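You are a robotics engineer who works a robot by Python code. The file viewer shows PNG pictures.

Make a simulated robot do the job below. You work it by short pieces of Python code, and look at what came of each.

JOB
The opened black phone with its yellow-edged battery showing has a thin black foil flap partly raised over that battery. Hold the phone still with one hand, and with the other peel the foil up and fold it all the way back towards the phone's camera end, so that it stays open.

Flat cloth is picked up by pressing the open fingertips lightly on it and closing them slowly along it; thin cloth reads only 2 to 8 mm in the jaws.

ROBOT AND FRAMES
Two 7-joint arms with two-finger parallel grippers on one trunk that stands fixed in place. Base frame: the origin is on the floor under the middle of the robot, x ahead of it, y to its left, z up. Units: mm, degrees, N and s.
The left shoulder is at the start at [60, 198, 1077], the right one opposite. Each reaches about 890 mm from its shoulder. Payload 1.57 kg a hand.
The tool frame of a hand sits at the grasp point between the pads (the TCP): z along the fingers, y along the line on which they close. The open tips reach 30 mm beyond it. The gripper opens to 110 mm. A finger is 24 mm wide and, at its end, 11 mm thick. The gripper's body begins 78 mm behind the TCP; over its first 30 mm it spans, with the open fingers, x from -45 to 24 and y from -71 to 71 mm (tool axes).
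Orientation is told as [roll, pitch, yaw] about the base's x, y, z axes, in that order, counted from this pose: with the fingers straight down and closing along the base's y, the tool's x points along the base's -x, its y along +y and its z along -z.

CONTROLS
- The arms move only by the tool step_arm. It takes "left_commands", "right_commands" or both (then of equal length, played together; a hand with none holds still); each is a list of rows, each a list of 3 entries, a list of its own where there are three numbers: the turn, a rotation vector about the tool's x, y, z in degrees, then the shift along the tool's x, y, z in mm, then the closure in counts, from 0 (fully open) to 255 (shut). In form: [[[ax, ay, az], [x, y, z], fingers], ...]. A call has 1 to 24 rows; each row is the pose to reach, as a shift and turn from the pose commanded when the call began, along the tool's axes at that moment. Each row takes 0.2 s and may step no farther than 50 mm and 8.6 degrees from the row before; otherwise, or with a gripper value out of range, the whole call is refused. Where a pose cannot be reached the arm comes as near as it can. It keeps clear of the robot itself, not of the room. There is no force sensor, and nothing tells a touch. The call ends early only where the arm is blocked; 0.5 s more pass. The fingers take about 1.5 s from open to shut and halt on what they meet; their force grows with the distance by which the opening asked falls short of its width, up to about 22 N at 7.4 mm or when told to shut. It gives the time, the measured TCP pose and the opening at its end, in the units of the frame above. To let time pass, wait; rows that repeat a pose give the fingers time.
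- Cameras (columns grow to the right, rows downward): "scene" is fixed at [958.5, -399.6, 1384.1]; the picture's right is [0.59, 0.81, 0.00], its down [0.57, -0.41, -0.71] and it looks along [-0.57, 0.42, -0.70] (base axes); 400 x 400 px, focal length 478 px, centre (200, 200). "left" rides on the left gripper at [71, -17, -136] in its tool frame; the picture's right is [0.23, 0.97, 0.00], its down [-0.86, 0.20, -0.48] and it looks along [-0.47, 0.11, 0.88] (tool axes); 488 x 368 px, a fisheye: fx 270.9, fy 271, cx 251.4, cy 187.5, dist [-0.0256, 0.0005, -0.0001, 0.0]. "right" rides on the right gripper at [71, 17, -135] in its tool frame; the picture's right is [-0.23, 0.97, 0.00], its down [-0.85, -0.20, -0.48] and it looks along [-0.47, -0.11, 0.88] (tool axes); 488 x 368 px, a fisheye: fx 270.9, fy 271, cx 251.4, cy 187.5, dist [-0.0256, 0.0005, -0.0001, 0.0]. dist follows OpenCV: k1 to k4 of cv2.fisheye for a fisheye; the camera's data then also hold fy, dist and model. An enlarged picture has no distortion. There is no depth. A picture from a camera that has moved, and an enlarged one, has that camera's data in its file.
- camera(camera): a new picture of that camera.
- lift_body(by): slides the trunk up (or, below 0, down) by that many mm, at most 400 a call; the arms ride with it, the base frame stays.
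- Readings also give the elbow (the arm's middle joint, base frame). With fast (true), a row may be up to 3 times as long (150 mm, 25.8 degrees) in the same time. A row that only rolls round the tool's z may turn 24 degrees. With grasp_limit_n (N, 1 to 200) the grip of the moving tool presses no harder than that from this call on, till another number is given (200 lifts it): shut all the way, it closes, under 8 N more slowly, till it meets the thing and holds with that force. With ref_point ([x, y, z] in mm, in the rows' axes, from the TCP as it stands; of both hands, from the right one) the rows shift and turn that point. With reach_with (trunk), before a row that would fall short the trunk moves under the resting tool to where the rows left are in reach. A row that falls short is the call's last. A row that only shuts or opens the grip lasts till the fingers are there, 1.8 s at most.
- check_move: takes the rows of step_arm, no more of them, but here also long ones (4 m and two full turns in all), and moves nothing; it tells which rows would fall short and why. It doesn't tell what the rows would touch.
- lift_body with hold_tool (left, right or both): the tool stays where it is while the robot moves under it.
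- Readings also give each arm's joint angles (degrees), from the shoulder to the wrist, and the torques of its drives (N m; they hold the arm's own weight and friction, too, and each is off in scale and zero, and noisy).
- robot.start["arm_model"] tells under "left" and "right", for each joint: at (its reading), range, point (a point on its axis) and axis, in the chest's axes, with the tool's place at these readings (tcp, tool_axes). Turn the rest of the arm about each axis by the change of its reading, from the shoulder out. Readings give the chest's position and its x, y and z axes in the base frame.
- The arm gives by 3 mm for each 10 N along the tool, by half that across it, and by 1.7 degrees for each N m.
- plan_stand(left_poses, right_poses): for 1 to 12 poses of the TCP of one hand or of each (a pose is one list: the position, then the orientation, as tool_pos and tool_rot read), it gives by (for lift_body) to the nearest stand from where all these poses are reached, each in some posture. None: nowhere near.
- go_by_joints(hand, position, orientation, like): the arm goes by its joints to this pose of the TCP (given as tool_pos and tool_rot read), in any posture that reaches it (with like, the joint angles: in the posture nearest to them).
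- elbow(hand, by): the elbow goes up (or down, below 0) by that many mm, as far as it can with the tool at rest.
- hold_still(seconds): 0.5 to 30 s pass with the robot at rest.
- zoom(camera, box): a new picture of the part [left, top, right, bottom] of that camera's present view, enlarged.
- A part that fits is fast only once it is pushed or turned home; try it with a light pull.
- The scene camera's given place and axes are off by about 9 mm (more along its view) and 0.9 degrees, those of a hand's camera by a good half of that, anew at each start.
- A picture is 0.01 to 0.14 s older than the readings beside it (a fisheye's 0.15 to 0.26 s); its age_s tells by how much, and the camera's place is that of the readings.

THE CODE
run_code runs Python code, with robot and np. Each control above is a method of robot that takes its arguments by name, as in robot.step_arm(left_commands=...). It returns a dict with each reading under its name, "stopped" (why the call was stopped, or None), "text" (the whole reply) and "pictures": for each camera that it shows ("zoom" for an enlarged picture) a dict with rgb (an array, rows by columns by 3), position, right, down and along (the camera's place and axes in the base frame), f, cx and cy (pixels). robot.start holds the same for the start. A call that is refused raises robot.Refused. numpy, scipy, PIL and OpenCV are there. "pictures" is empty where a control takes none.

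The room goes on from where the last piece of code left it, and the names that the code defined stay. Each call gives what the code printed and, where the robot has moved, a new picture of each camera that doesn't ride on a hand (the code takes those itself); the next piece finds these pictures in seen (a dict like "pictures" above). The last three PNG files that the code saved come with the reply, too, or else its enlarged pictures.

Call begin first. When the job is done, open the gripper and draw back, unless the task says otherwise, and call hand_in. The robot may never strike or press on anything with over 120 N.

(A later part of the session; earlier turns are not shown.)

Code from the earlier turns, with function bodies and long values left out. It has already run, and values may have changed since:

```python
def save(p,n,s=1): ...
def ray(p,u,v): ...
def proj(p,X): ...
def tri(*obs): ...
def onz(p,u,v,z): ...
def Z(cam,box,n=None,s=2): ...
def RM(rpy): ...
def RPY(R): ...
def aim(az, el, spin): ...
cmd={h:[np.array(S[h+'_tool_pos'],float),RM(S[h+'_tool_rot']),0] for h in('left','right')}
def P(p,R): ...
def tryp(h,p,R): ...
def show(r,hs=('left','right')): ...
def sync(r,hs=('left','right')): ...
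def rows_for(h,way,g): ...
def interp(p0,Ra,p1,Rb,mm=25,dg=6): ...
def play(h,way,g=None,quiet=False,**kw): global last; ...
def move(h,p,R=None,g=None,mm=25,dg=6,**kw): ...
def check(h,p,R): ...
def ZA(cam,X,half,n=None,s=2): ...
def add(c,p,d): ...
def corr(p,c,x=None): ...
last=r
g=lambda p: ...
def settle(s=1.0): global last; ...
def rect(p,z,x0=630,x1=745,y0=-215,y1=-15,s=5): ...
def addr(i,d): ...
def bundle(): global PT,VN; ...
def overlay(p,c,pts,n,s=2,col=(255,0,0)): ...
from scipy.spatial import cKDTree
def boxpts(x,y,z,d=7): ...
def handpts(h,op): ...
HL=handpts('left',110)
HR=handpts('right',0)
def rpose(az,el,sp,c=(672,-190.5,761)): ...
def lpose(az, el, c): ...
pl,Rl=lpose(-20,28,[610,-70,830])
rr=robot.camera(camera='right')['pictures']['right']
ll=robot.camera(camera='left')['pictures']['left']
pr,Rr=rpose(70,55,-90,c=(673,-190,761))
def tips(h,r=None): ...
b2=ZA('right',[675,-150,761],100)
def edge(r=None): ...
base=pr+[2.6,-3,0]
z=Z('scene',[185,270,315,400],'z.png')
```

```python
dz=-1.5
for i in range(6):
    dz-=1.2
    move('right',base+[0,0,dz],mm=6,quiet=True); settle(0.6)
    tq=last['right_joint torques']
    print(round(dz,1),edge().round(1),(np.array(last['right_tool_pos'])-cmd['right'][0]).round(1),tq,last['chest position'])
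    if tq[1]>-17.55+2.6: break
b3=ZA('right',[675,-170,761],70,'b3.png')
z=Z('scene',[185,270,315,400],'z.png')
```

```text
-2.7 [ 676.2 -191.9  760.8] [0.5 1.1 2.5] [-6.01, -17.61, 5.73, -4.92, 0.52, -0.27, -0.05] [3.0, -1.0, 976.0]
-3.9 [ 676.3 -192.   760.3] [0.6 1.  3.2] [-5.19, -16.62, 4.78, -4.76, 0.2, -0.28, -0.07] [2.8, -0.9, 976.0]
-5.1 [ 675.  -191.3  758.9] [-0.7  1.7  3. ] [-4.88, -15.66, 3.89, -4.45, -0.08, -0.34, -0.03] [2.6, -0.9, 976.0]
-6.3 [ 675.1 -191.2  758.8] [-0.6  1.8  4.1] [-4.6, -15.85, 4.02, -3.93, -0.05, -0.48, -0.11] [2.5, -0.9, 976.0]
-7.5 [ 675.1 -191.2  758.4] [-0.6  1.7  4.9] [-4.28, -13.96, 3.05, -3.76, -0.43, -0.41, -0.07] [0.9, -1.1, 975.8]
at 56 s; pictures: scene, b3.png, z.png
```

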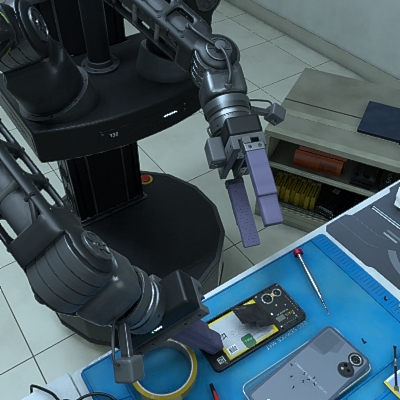

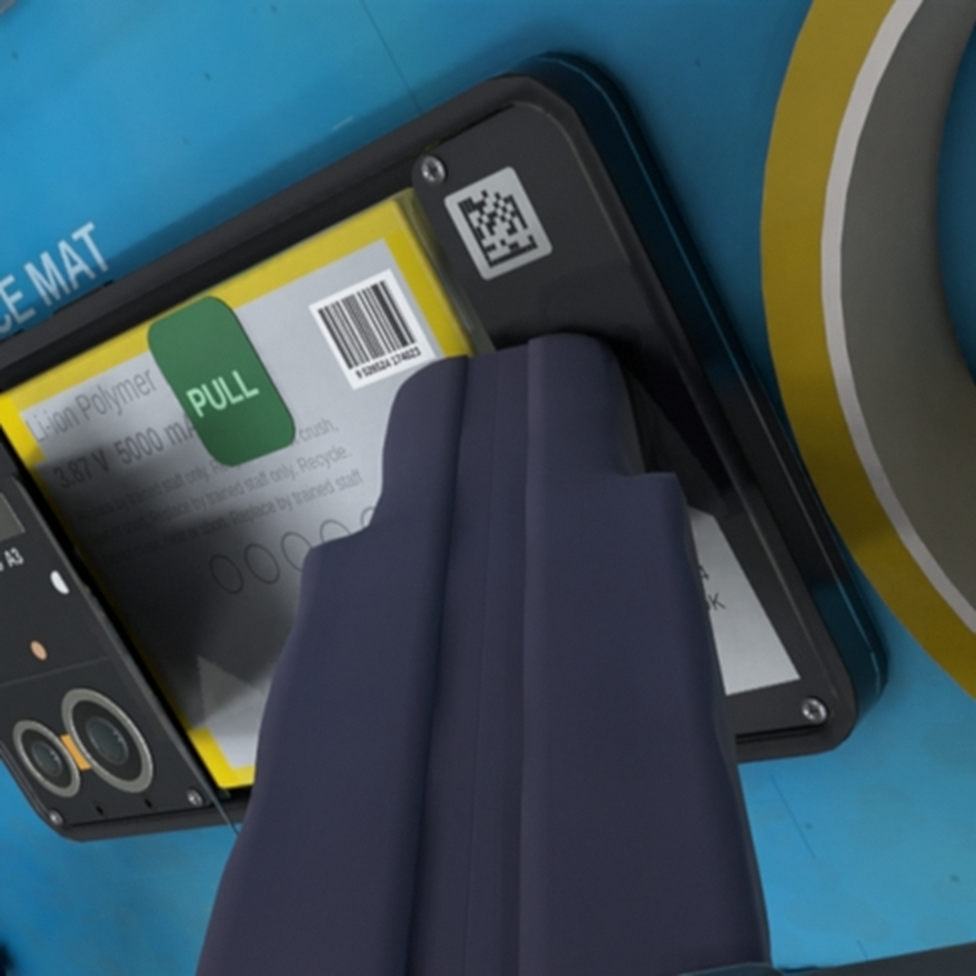

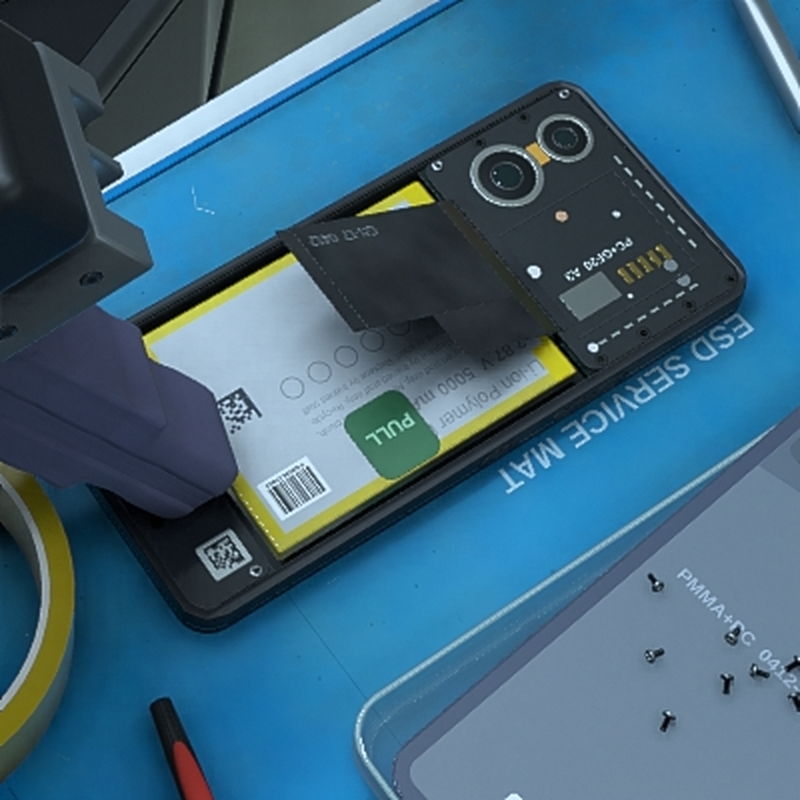

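```python
def ltip(r=None):
    r=r or last; return np.array(r['left_tool_pos'])+RM(r['left_tool_rot'])@np.array([0,-66,30])
def clear(pl,Rl):
    W=np.array(last['right_tool_pos'])+HR@RM(last['right_tool_rot']).T
    return round(cKDTree(W).query(pl+HL@Rl.T)[0].min(),1)
def lowest(pl,Rl):
    W=pl+HL@Rl.T; W=W[(HL[:,2]<-5)&(W[:,0]>590)]; return W[W[:,2].argmin()].round()
AZ,EL=-22,28
for c in([620,-120,795],[635,-132,772],[660,-142,766],[668,-135,785]):
    pl,Rl=lpose(AZ,EL,c); print(c,clear(pl,Rl),lowest(pl,Rl),check('left',pl,Rl))
def status():
    print('ltip',ltip().round(1),'err',(np.array(last['left_tool_pos'])-cmd['left'][0]).round(1),'Ltq',last['left_joint torques'],'| redge',edge().round(1),'Rtq',last['right_joint torques'][:5],'chest',last['chest position'])
move('left',*lpose(AZ,EL,[620,-120,795]),mm=15,quiet=True); settle(0.5); status()
move('left',*lpose(AZ,EL,[635,-132,772]),mm=8,quiet=True); settle(); status()
def look(tag='',X=(675,-115,770)):
    global vl,vr,vs
    vl=ZA('left',X,85); overlay(vl,'left',list(PT.values())+tips('left')[4:],'vl.png')
    vr=ZA('right',X,75,'vr.png')
    vs=Z('scene',[185,260,325,400]); overlay(vs,'scene',tips('left')[4:],'vs.png')
look()
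```

```text
[620, -120, 795] 30.5 [592. -96. 807.] every row is in reach
[635, -132, 772] 23.4 [ 598. -130.  784.] every row is in reach
[660, -142, 766] 18.5 [ 623. -140.  778.] every row is in reach
[668, -135, 785] 28.5 [ 631. -133.  797.] every row is in reach
ltip [ 618.9 -119.1  793. ] err [-1.4  0.6 -2. ] Ltq [-4.33, -14.11, -7.79, -2.67, 0.44, -0.07, -0.06] | redge [ 675.2 -191.2  758.5] Rtq [-4.28, -14.12, 2.98, -3.73, -0.4] chest [1.1, -1.4, 977.3]
ltip [ 634.6 -131.8  770.8] err [-0.7 -0.1 -1.2] Ltq [-4.65, -14.58, -8.1, -2.59, 0.4, -0.02, -0.02] | redge [ 675.3 -191.3  758.5] Rtq [-4.33, -14.0, 3.07, -3.45, -0.4] chest [1.2, -1.5, 977.3]
at 60 s; pictures: scene, vl.png, vr.png, vs.png
```

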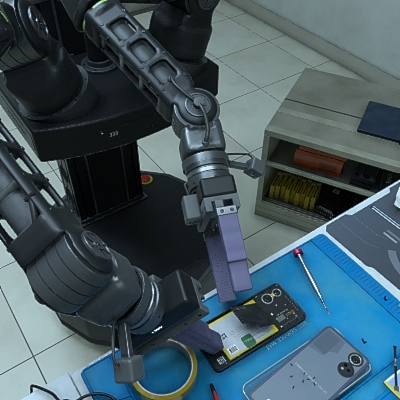

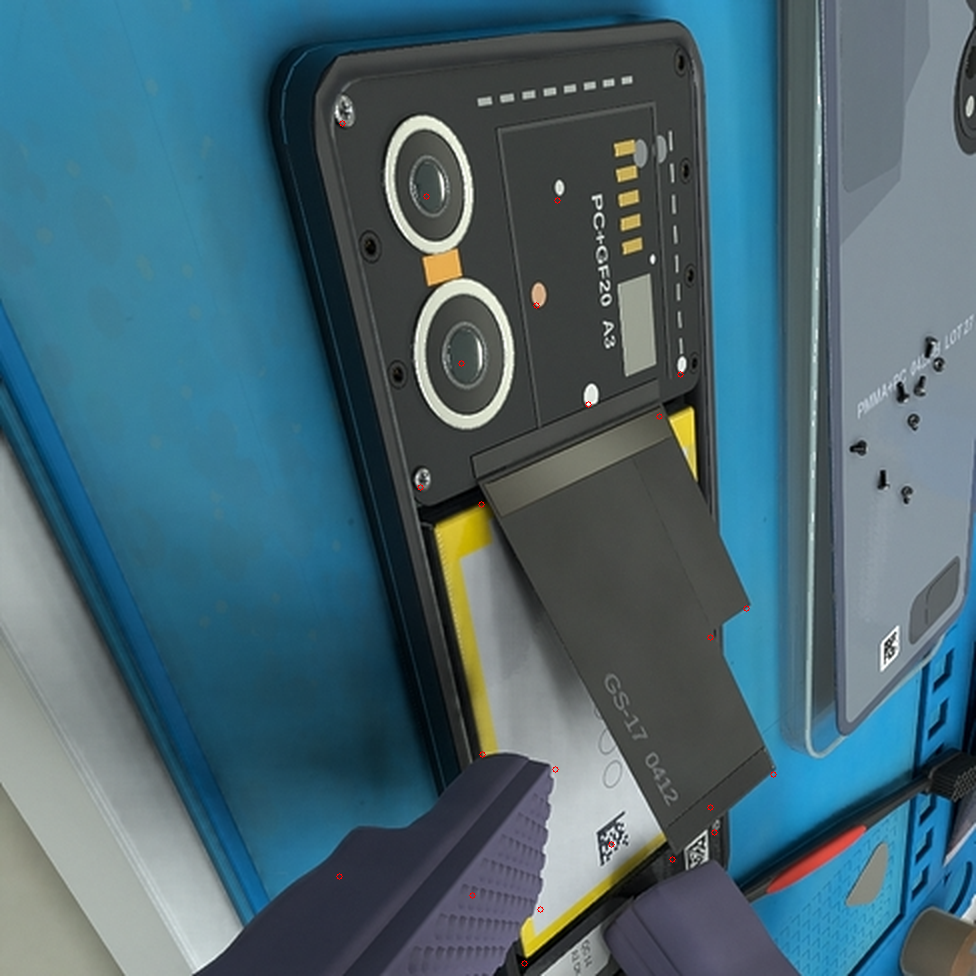

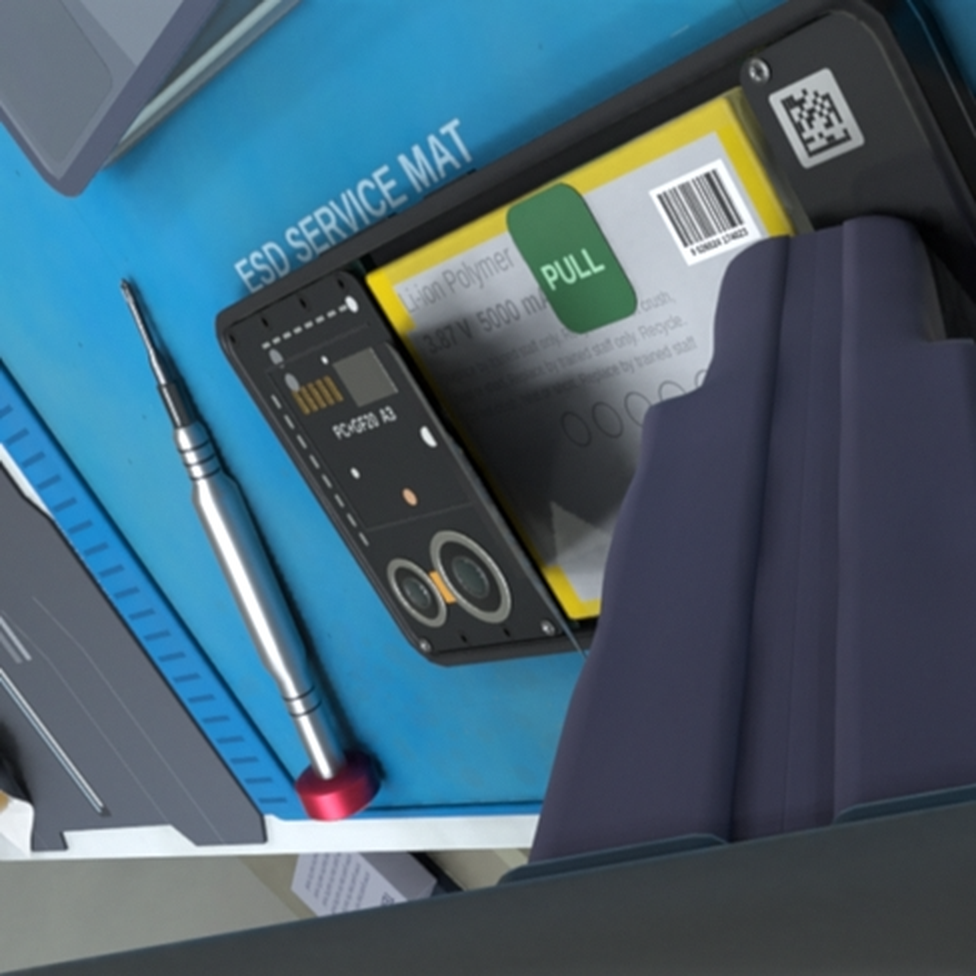

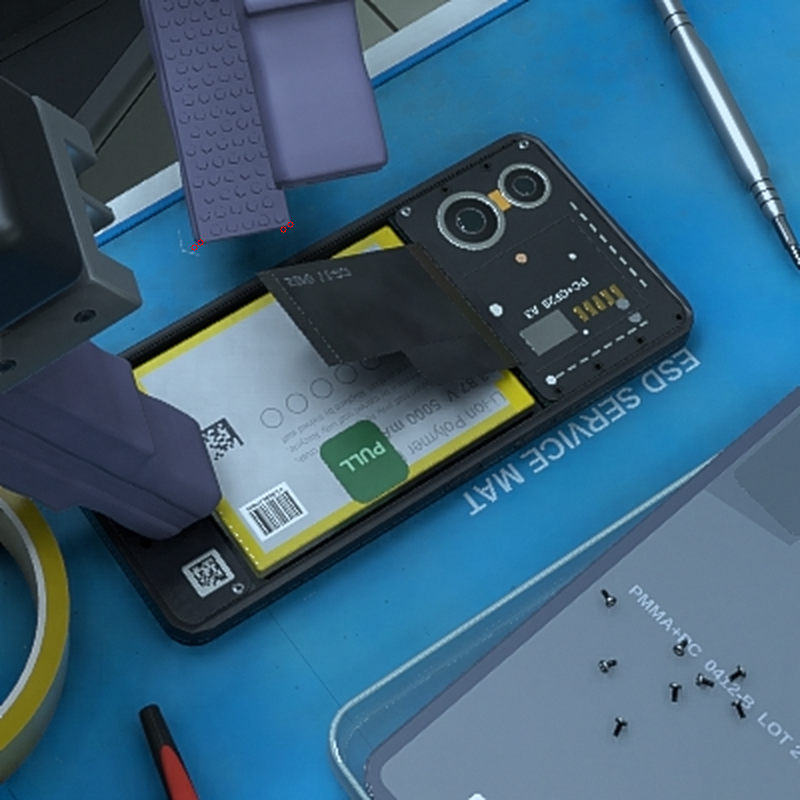

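```python
q=corr(vl,'left'); hN=onz(q,477/2,492/2,761.6); hF=onz(q,659/2,412/2,761.6); print(hN,hF)
ua=np.array([0.999,-0.0443,0]); ub=np.array([0.0443,0.999,0]); H0=np.array([hN[0],hN[1],761.6])
def hc(X):
    d=np.atleast_2d(X)-H0; a=d@ua; b=-(d@ub); z=d[:,2]
    return a,np.hypot(b,z),np.degrees(np.arctan2(z,b))%360
for n in('tipN','tipF','notch_in','notch_out'): print(n,np.round(hc(PT[n]),1).ravel())
FG=np.vstack([boxpts((-12,12),(-66,-55),(0,30),1),boxpts((-12,12),(-71,-55),(-78,0),1.5)])
def need(c,az=AZ,el=EL):
    p,R=lpose(az,el,c); a,r,t=hc(p+FG@R.T)
    m=(a>0)&(((a<31)&(r<62))|((a<44)&(r<37)))&(t<270)
    if not m.any(): return None
    i=np.argmax(np.where(m,t,-1)); return np.round([t[i],r[i],a[i],a[m].max()],1)
path=[(648,-142,767),(660,-144,767),(663,-143,774),(666,-140,781),(668,-135,788),(669,-128,793),(669,-120,797),(669,-110,800),(669,-100,801),(669,-90,801),(669,-80,798),(669,-71,793),(669,-64,786),(669,-60,779),(669,-57,772),(669,-56,766),(669,-56,763)]
for c in path: print(c,need(c),clear(*lpose(AZ,EL,c)))
```

```text
[657.1 -89.6 761.6] [699.7 -91.6 761.6]
tipN [ 0.4 61.9 29.4]
tipF [31.2 62.  29.5]
notch_in [31.3 35.2 29.1]
notch_out [44.  34.7 27.7]
(648, -142, 767) [20.7 45.5  0.4  2.1] 18.8
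(660, -144, 767) [30.2 45.9  0.  14.2] 17.4
(663, -143, 774) [40.  49.1  0.5 17.1] 19.4
(666, -140, 781) [50.5 52.3  0.  20. ] 23.2
(668, -135, 788) [60.2 55.7  0.1 21.8] 30.2
(669, -128, 793) [68.9 57.2  0.8 22.5] 38.5
(669, -120, 797) [77.6 58.7  0.5 22.1] 46.8
(669, -110, 800) [87.5 60.4  0.  21.7] 56.5
(669, -100, 801) [98.3 48.8  0.5 21.2] 65.7
(669, -90, 801) [1.094e+02 5.120e+01 1.000e-01 2.080e+01] 74.9
(669, -80, 798) [120.8  52.2   0.5  20.3] 83.4
(669, -71, 793) [134.1  43.7  15.1  19.9] 89.5
(669, -64, 786) [146.9  44.7  14.8  19.6] 93.3
(669, -60, 779) [157.2  44.9  14.6  19.4] 94.7
(669, -57, 772) [166.8  45.6  14.4  19.3] 95.4
(669, -56, 766) [174.5  45.6  14.4  19.3] 94.6
(669, -56, 763) [178.2  45.4  14.4  19.3] 93.7
at 60 s; pictures: none, as the robot has not moved
```

```python
path=[(648,-142,768),(660,-144,767.5),(663,-142,773),(665,-137,778),(667,-130,782),(668,-122,786),(668,-113,789),(668,-104,791),(668,-95,792),(668,-86,792),(668,-78,790),(668,-70,786),(668,-64,780),(668,-60,774),(668,-58,768),(668,-58,764)]
for c in path: print(c,need(c))
def sweep(cs,mm=2.5):
    way=[];p0,Ra=cmd['left'][:2]
    for c in cs:
        p,R=lpose(AZ,EL,c); way+=interp(p0,Ra,p,R,mm,2); p0,Ra=p,R
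    play('left',way,quiet=True); settle(0.8); status(); print('  model',need(ltip()))
sweep(path[:2]); look(); save(vs,'vs0.png',2)
sweep(path[2:4]); look()
```

```text
(648, -142, 768) [21.8 45.9  0.4  2.1]
(660, -144, 767.5) [30.8 46.1  0.  14.2]
(663, -142, 773) [39.8 47.7  0.4 17.1]
(665, -137, 778) [49.7 47.8  0.5 18.9]
(667, -130, 782) [60.7 47.5  0.6 20.5]
(668, -122, 786) [72.  48.2  0.4 21.2]
(668, -113, 789) [82.7 47.9  0.4 20.8]
(668, -104, 791) [94.1 39.3  0.2 20.4]
(668, -95, 792) [1.068e+02 4.060e+01 1.000e-01 2.000e+01]
(668, -86, 792) [118.   43.5   0.6  19.6]
(668, -78, 790) [129.5  36.8  14.4  19.2]
(668, -70, 786) [142.1  39.7  14.   18.9]
(668, -64, 780) [153.8  41.7  13.8  18.6]
(668, -60, 774) [163.3  43.2  13.6  18.4]
(668, -58, 768) [171.6  43.8  13.5  18.4]
(668, -58, 764) [176.8  43.4  13.5  18.4]
ltip [ 657.6 -144.7  765.7] err [-2.7 -1.3 -1.8] Ltq [-5.07, -15.42, -8.18, -2.62, 0.35, 0.01, 0.01] | redge [ 675.4 -191.3  758.5] Rtq [-4.36, -14.05, 3.04, -3.43, -0.41] chest [1.3, -1.5, 976.9]
  model [26.3 46.1  0.1 11.8]
ltip [ 663.2 -136.3  778. ] err [-2.   0.2  0. ] Ltq [-4.95, -15.22, -7.85, -2.82, 0.36, 0.02, -0.02] | redge [ 675.5 -191.3  758.5] Rtq [-4.46, -13.91, 3.12, -3.33, -0.37] chest [1.3, -1.5, 976.9]
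  model [49.  47.1  0.4 17.1]
at 66 s; pictures: scene, vl.png, vr.png, vs.png
```

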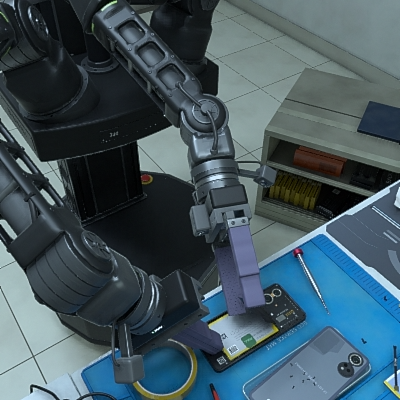

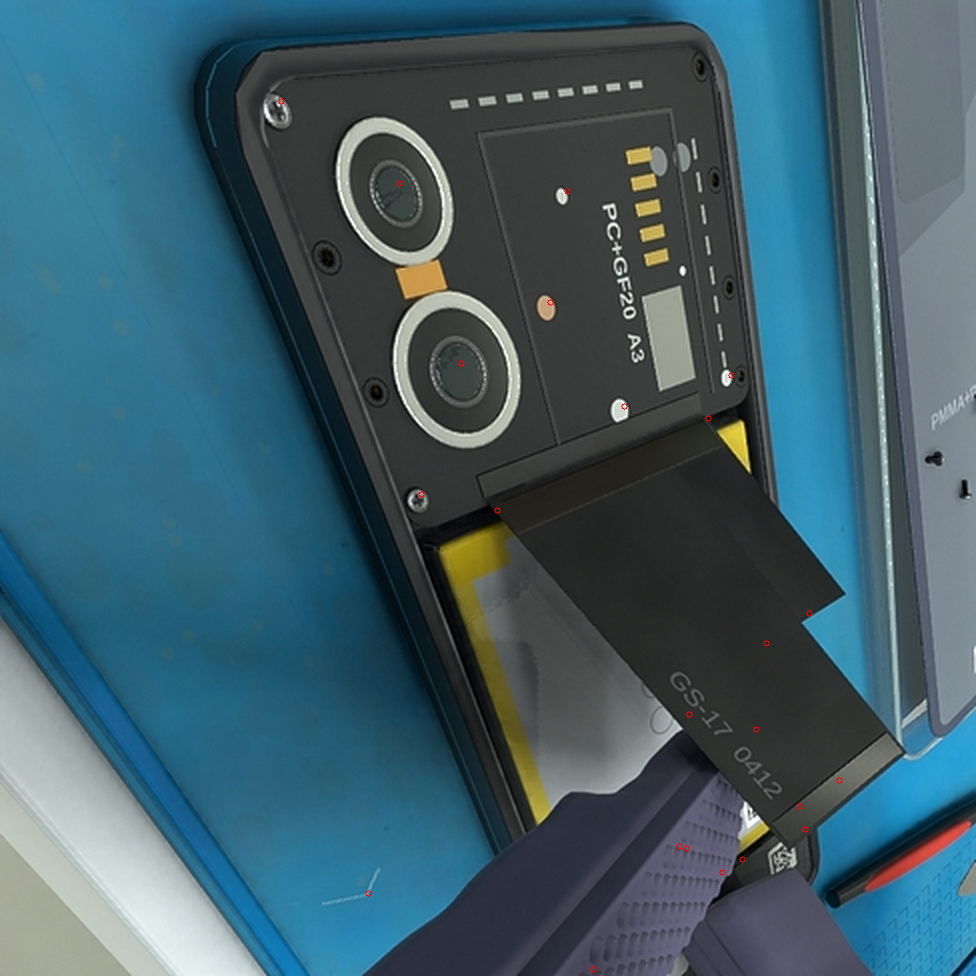

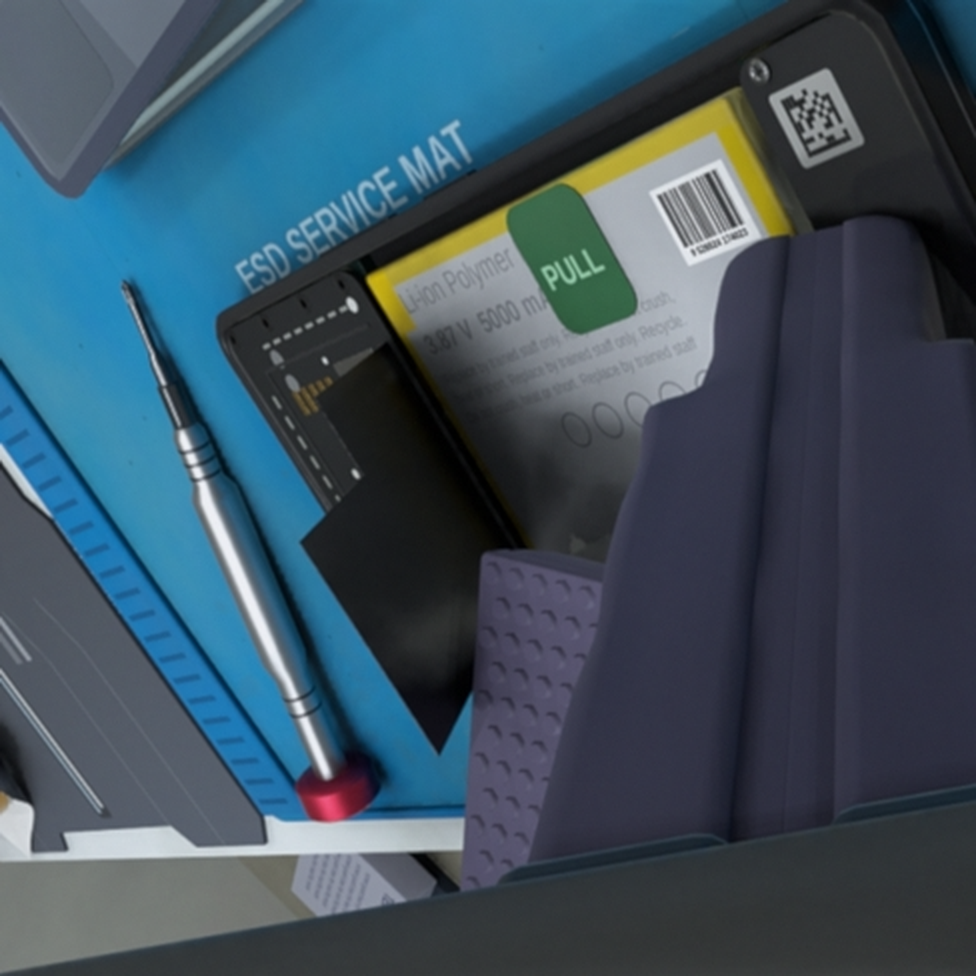

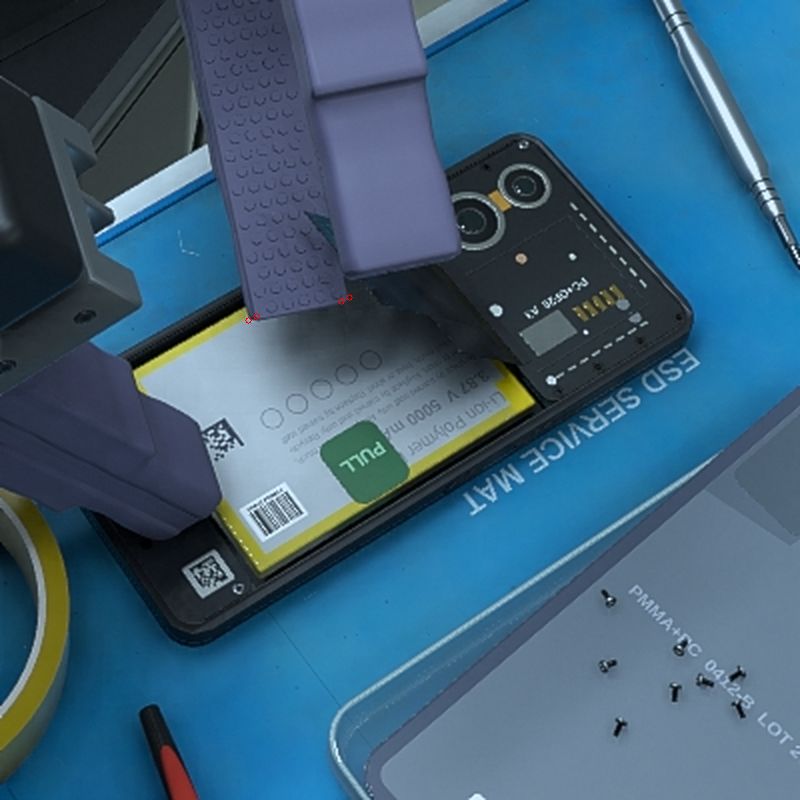

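```python
sweep(path[4:9]); look(X=(675,-90,780))
```

```text
ltip [666.9 -94.1 790.7] err [-1.3  0.4 -1.3] Ltq [-5.01, -14.4, -8.07, -2.92, 0.47, -0.01, 0.0] | redge [ 676.2 -191.9  757.6] Rtq [-4.45, -13.88, 3.12, -3.31, -0.37] chest [1.3, -1.4, 976.9]
  model [108.   38.5   0.7  18.9]
at 71 s; pictures: scene, vl.png, vr.png, vs.png
```

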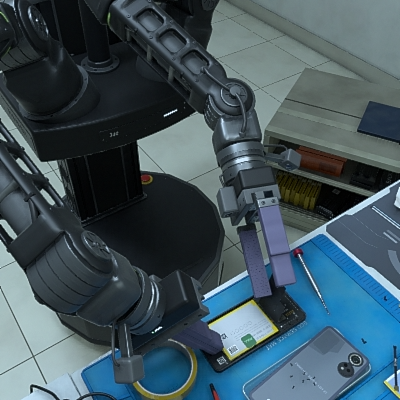

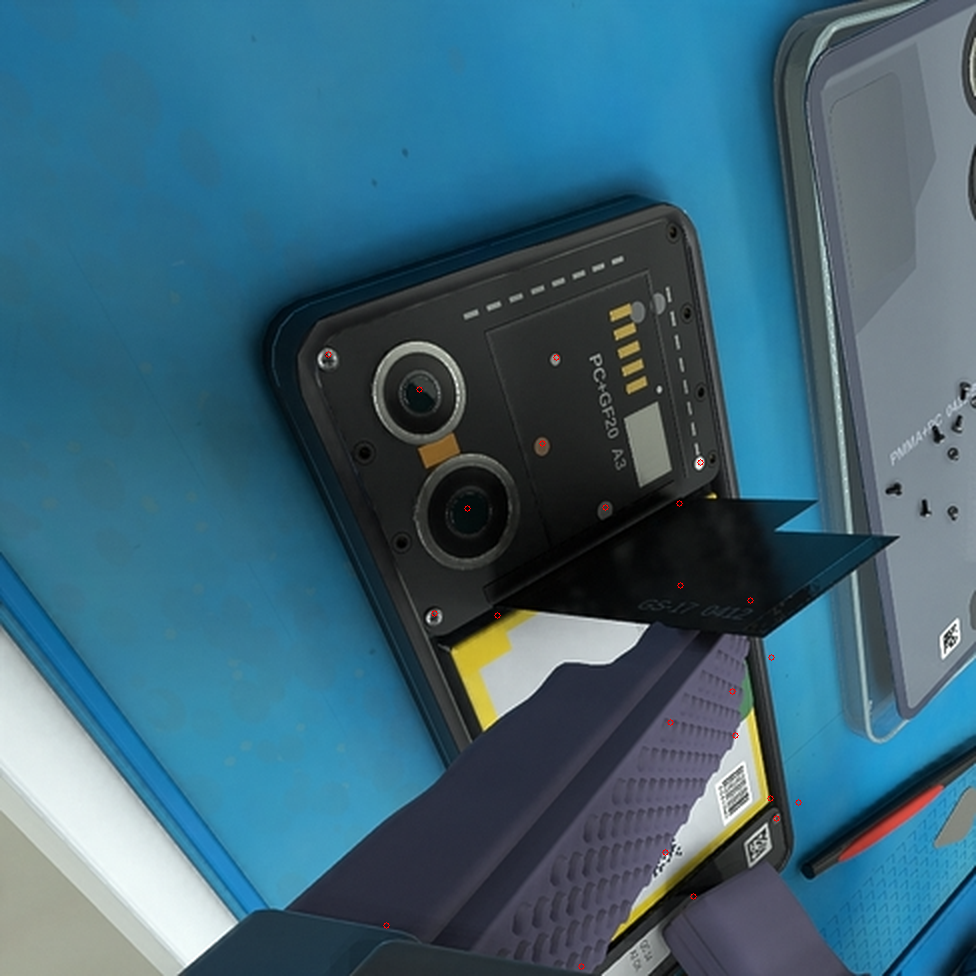

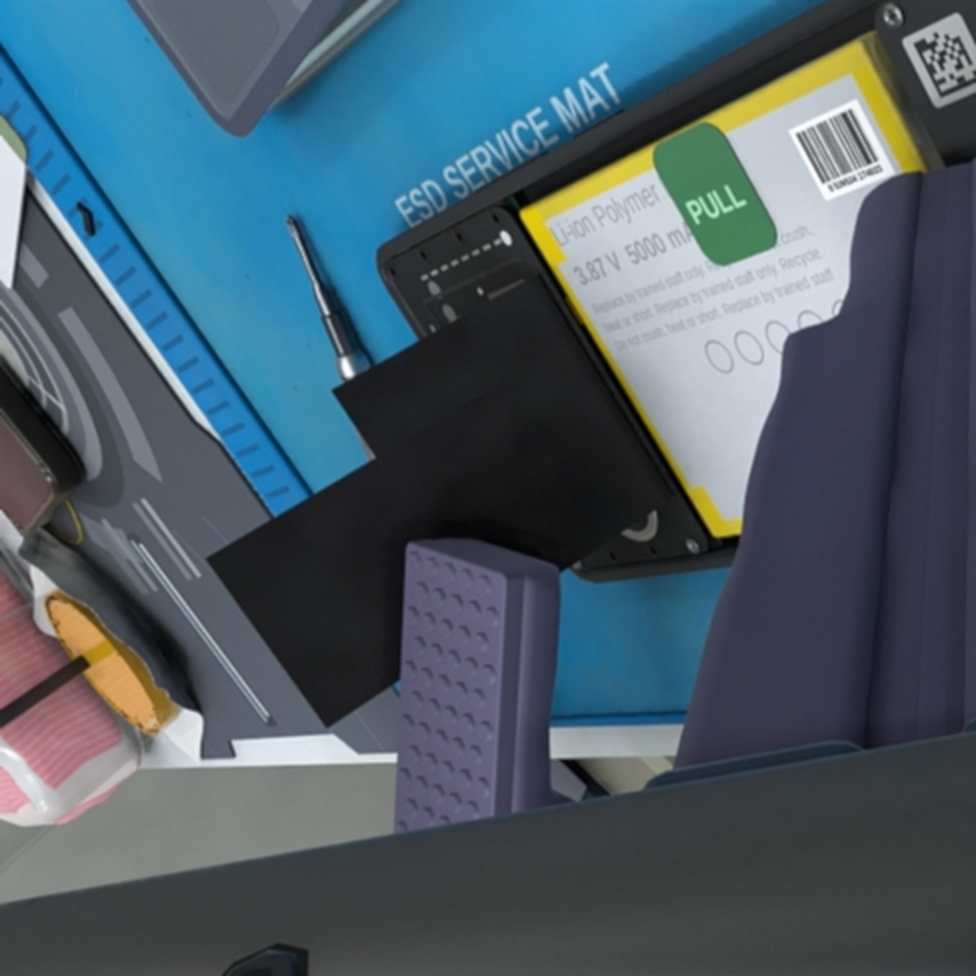

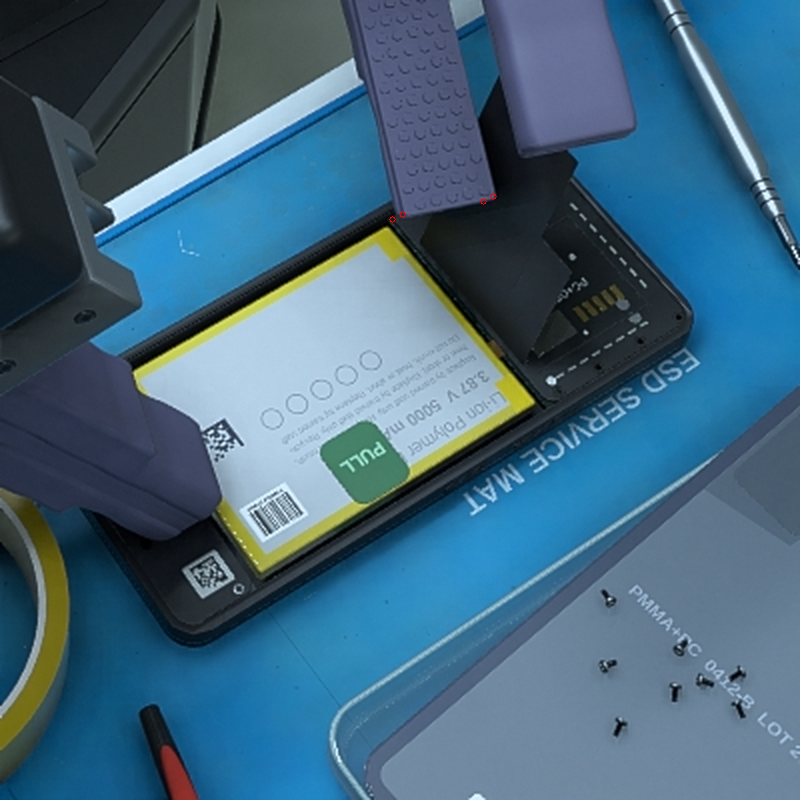

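```python
sweep(path[9:12]); sweep([(669,-64,781),(669,-61,776)]); look(X=(675,-70,770))
```

```text
ltip [666.9 -69.  785.7] err [-1.3  0.5 -0.3] Ltq [-5.12, -14.36, -7.98, -2.65, 0.54, -0.08, -0.01] | redge [ 676.2 -191.9  757.6] Rtq [-4.52, -13.88, 3.09, -3.16, -0.37] chest [1.4, -0.5, 976.0]
  model [143.2  40.3  12.9  17.8]
ltip [667.4 -60.5 776.5] err [-1.8 -0.   0.5] Ltq [-5.31, -14.32, -7.91, -2.43, 0.56, -0.14, -0.03] | redge [ 676.2 -191.9  757.6] Rtq [-4.52, -13.79, 3.05, -3.19, -0.37] chest [1.5, -0.4, 976.0]
  model [159.9  43.4  13.   17.9]
at 77 s; pictures: scene, vl.png, vr.png, vs.png
```

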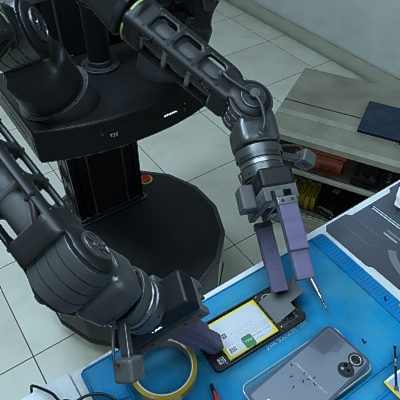

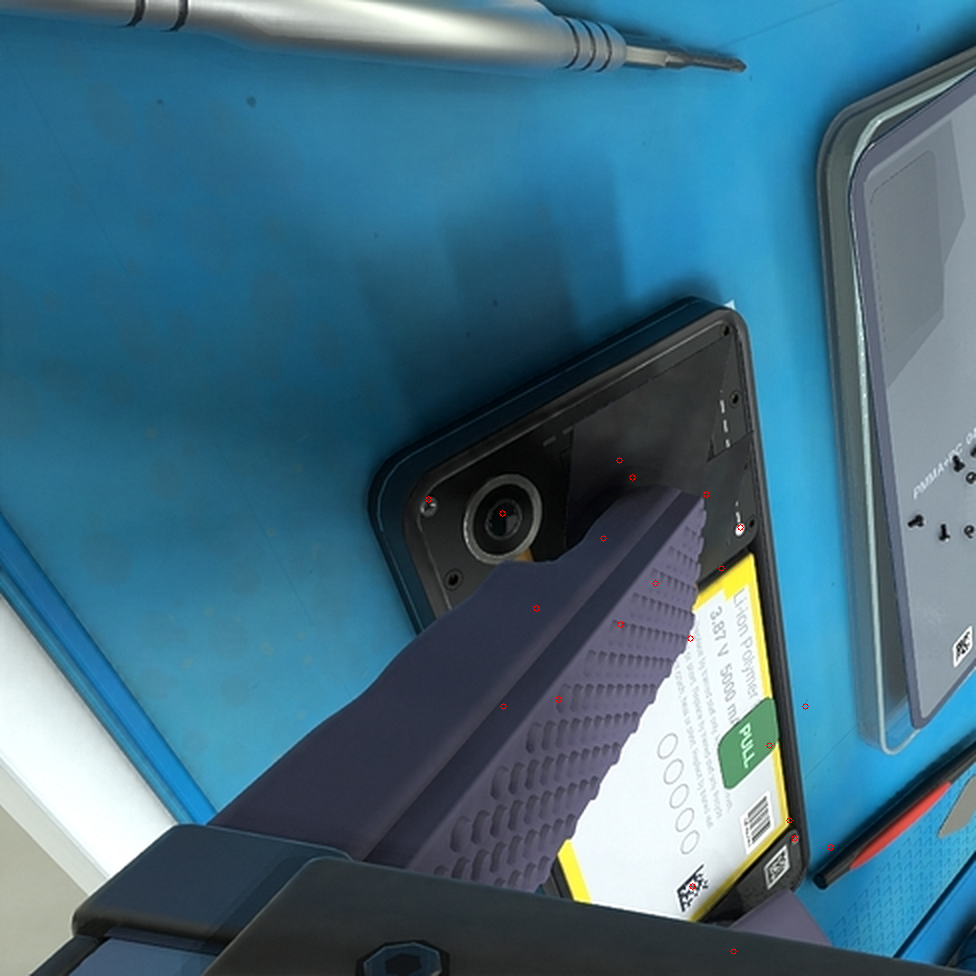

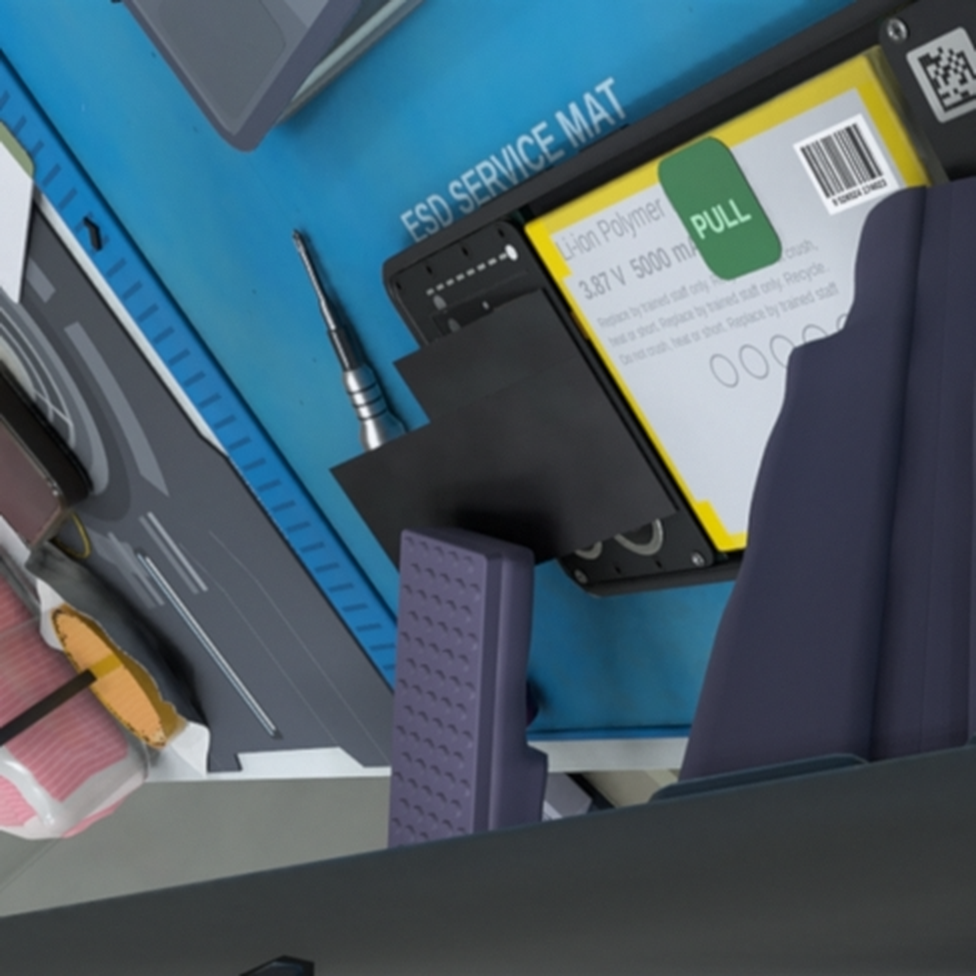

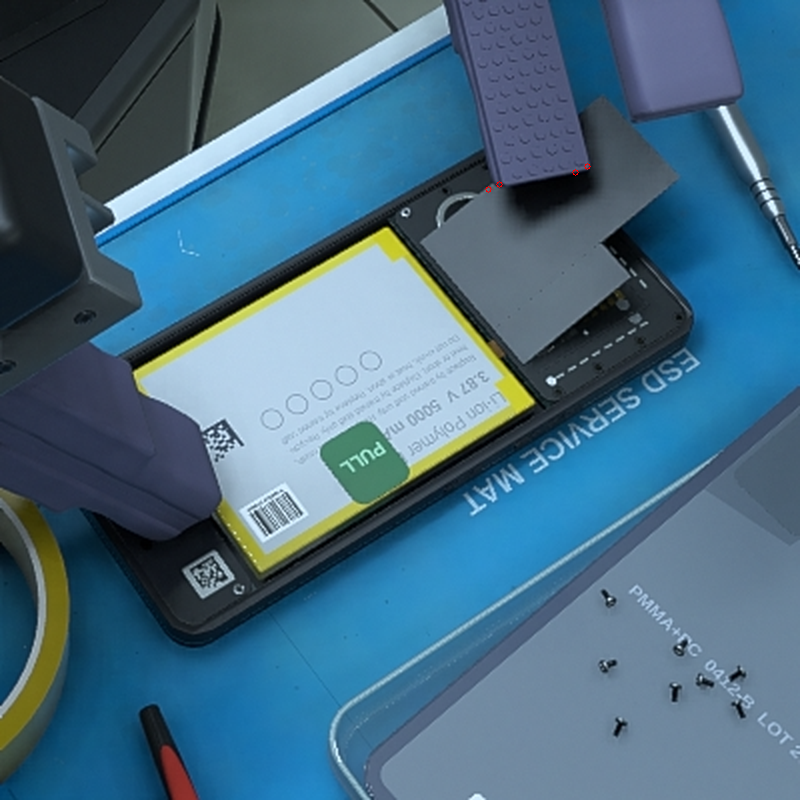

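```python
def foilpt(a,r,t):
    t=np.radians(t); return H0+a*ua-r*np.cos(t)*ub+np.array([0,0,r*np.sin(t)])
def ang(p,c,u,v,a=31.2,r=62):
    q=corr(p,c); ts=np.arange(0,200,.25); e=[np.linalg.norm(proj(q,foilpt(a,r,t))*2-[u,v]) for t in ts]; i=int(np.argmin(e)); return ts[i],round(e[i],1)
print('foil angle',ang(vs,'scene',679,176),ang(vs,'scene',603,96,0.4))
for zz in (772,769,767,765.5,764,762.8,761.6,760.4,759.2):
    sweep([(671,-60,zz)],mm=2)
    if last['left_joint torques'][1]>-14.3+1.3: break
look(X=(675,-70,770))
```

```text
foil angle (np.float64(159.75), np.float64(3.3)) (np.float64(160.75), np.float64(4.0))
ltip [668.5 -57.6 772.3] err [-2.9  1.9  0.3] Ltq [-5.18, -13.71, -6.91, -2.3, 0.31, -0.26, 0.04] | redge [ 676.2 -191.9  757.7] Rtq [-4.55, -13.81, 3.1, -3.19, -0.35] chest [1.4, -0.4, 976.0]
  model [166.2  45.1  14.   18.8]
ltip [669.9 -56.8 770.9] err [-1.4  2.5  1.9] Ltq [-4.52, -12.77, -5.31, -1.73, -0.1, -0.25, 0.09] | redge [ 676.2 -192.   757.7] Rtq [-4.41, -13.98, 3.07, -3.2, -0.32] chest [1.1, -0.4, 976.0]
  model [168.2  45.6  15.3  20.2]
at 80 s; pictures: scene, vl.png, vr.png, vs.png
```

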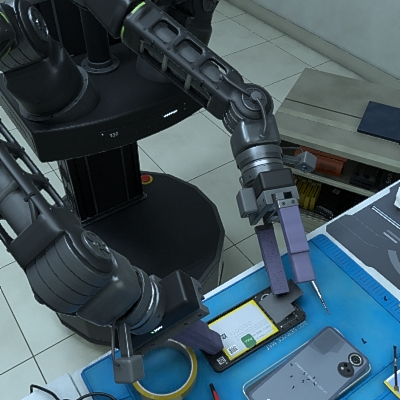

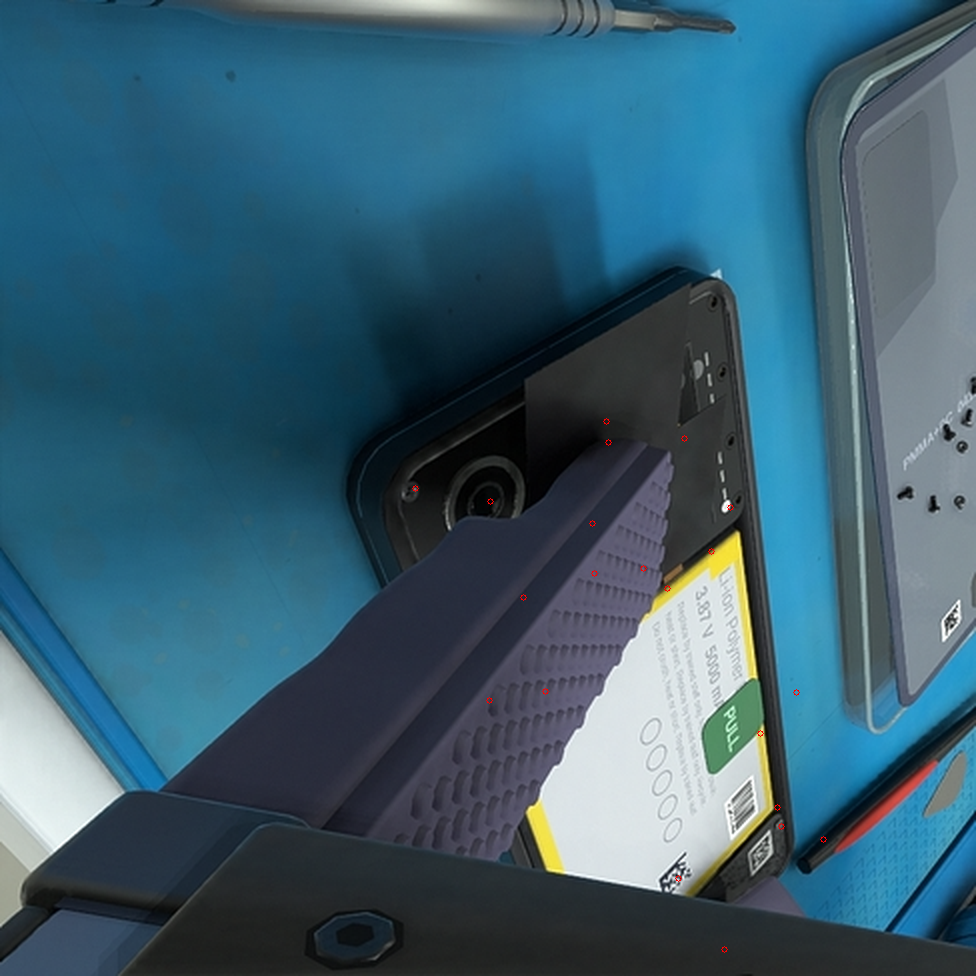

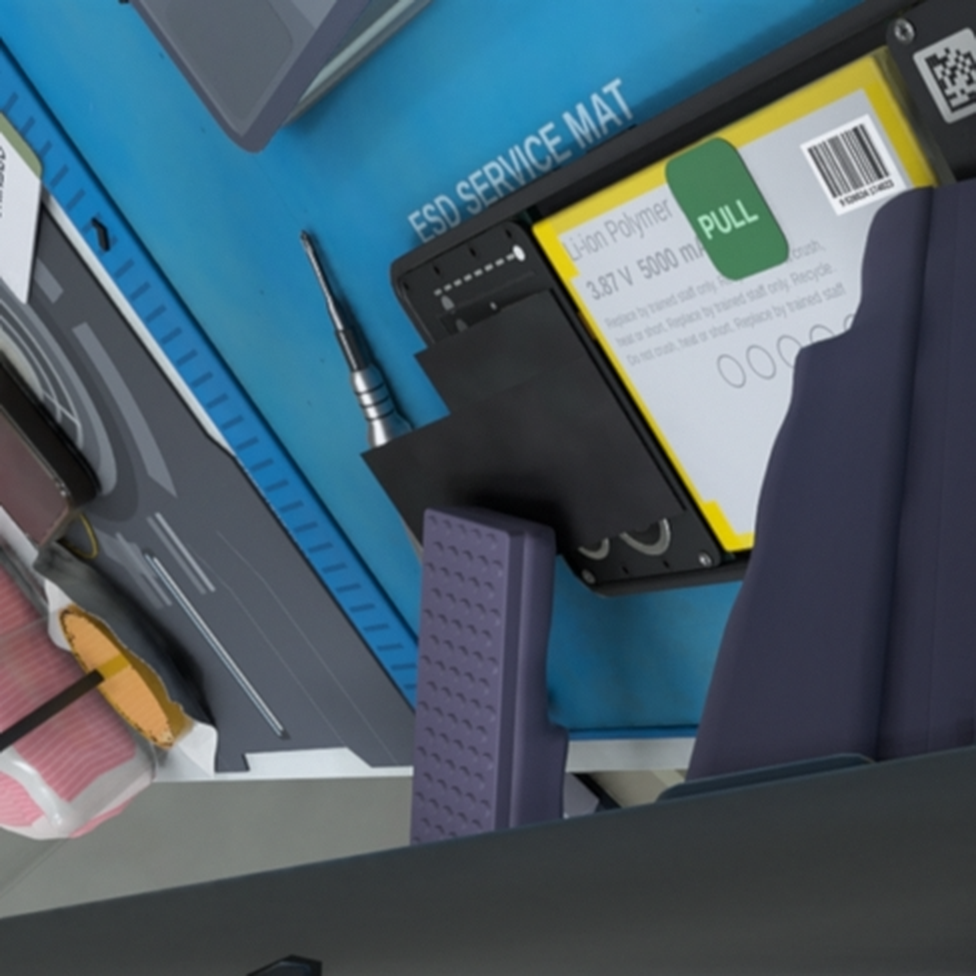

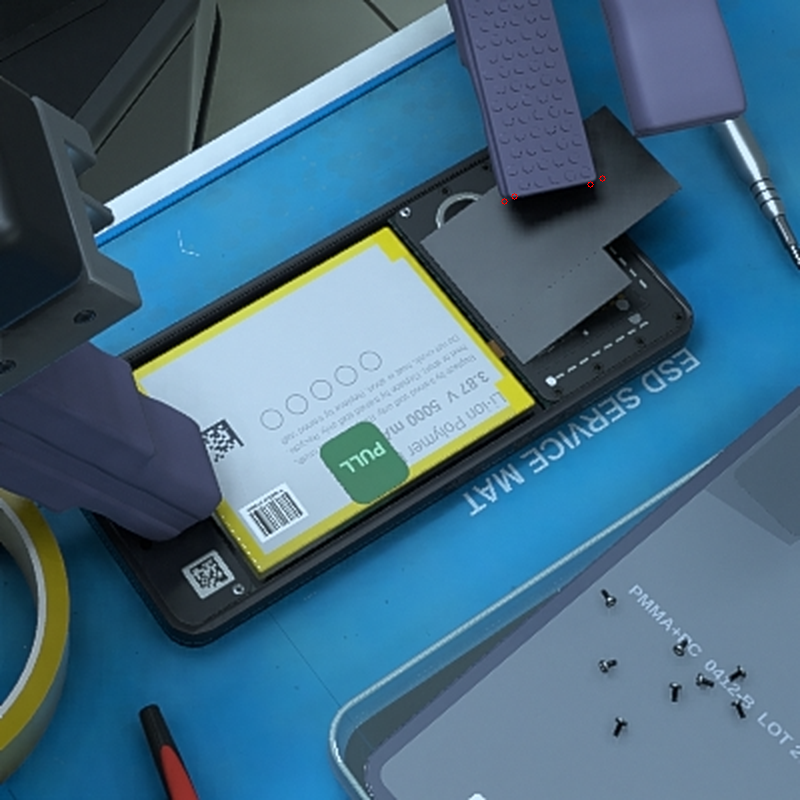

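```python
print('foil angle',ang(vs,'scene',682,187),ang(vs,'scene',605,106,0.4))
sweep([(669,-61,778),(664,-62,790),(645,-58,805)],mm=3)
sweep([(615,-45,825)],mm=10)
settle(2); look(X=(675,-80,770))
```

```text
foil angle (np.float64(165.75), np.float64(4.3)) (np.float64(166.0), np.float64(4.1))
ltip [643.5 -57.6 804.5] err [-1.7  0.1 -0.5] Ltq [-4.75, -13.16, -7.82, -2.98, 0.56, -0.1, -0.02] | redge [ 676.2 -192.   757.7] Rtq [-4.44, -13.93, 3.07, -3.29, -0.34] chest [2.2, -1.2, 978.5]
  model None
ltip [612.9 -44.1 824.7] err [-2.3  0.6 -0.3] Ltq [-4.18, -11.76, -7.77, -3.14, 0.6, -0.14, -0.01] | redge [ 676.2 -192.   757.7] Rtq [-4.65, -13.82, 3.06, -3.11, -0.34] chest [1.5, -0.7, 977.2]
  model None
at 89 s; pictures: scene, vl.png, vr.png, vs.png
```

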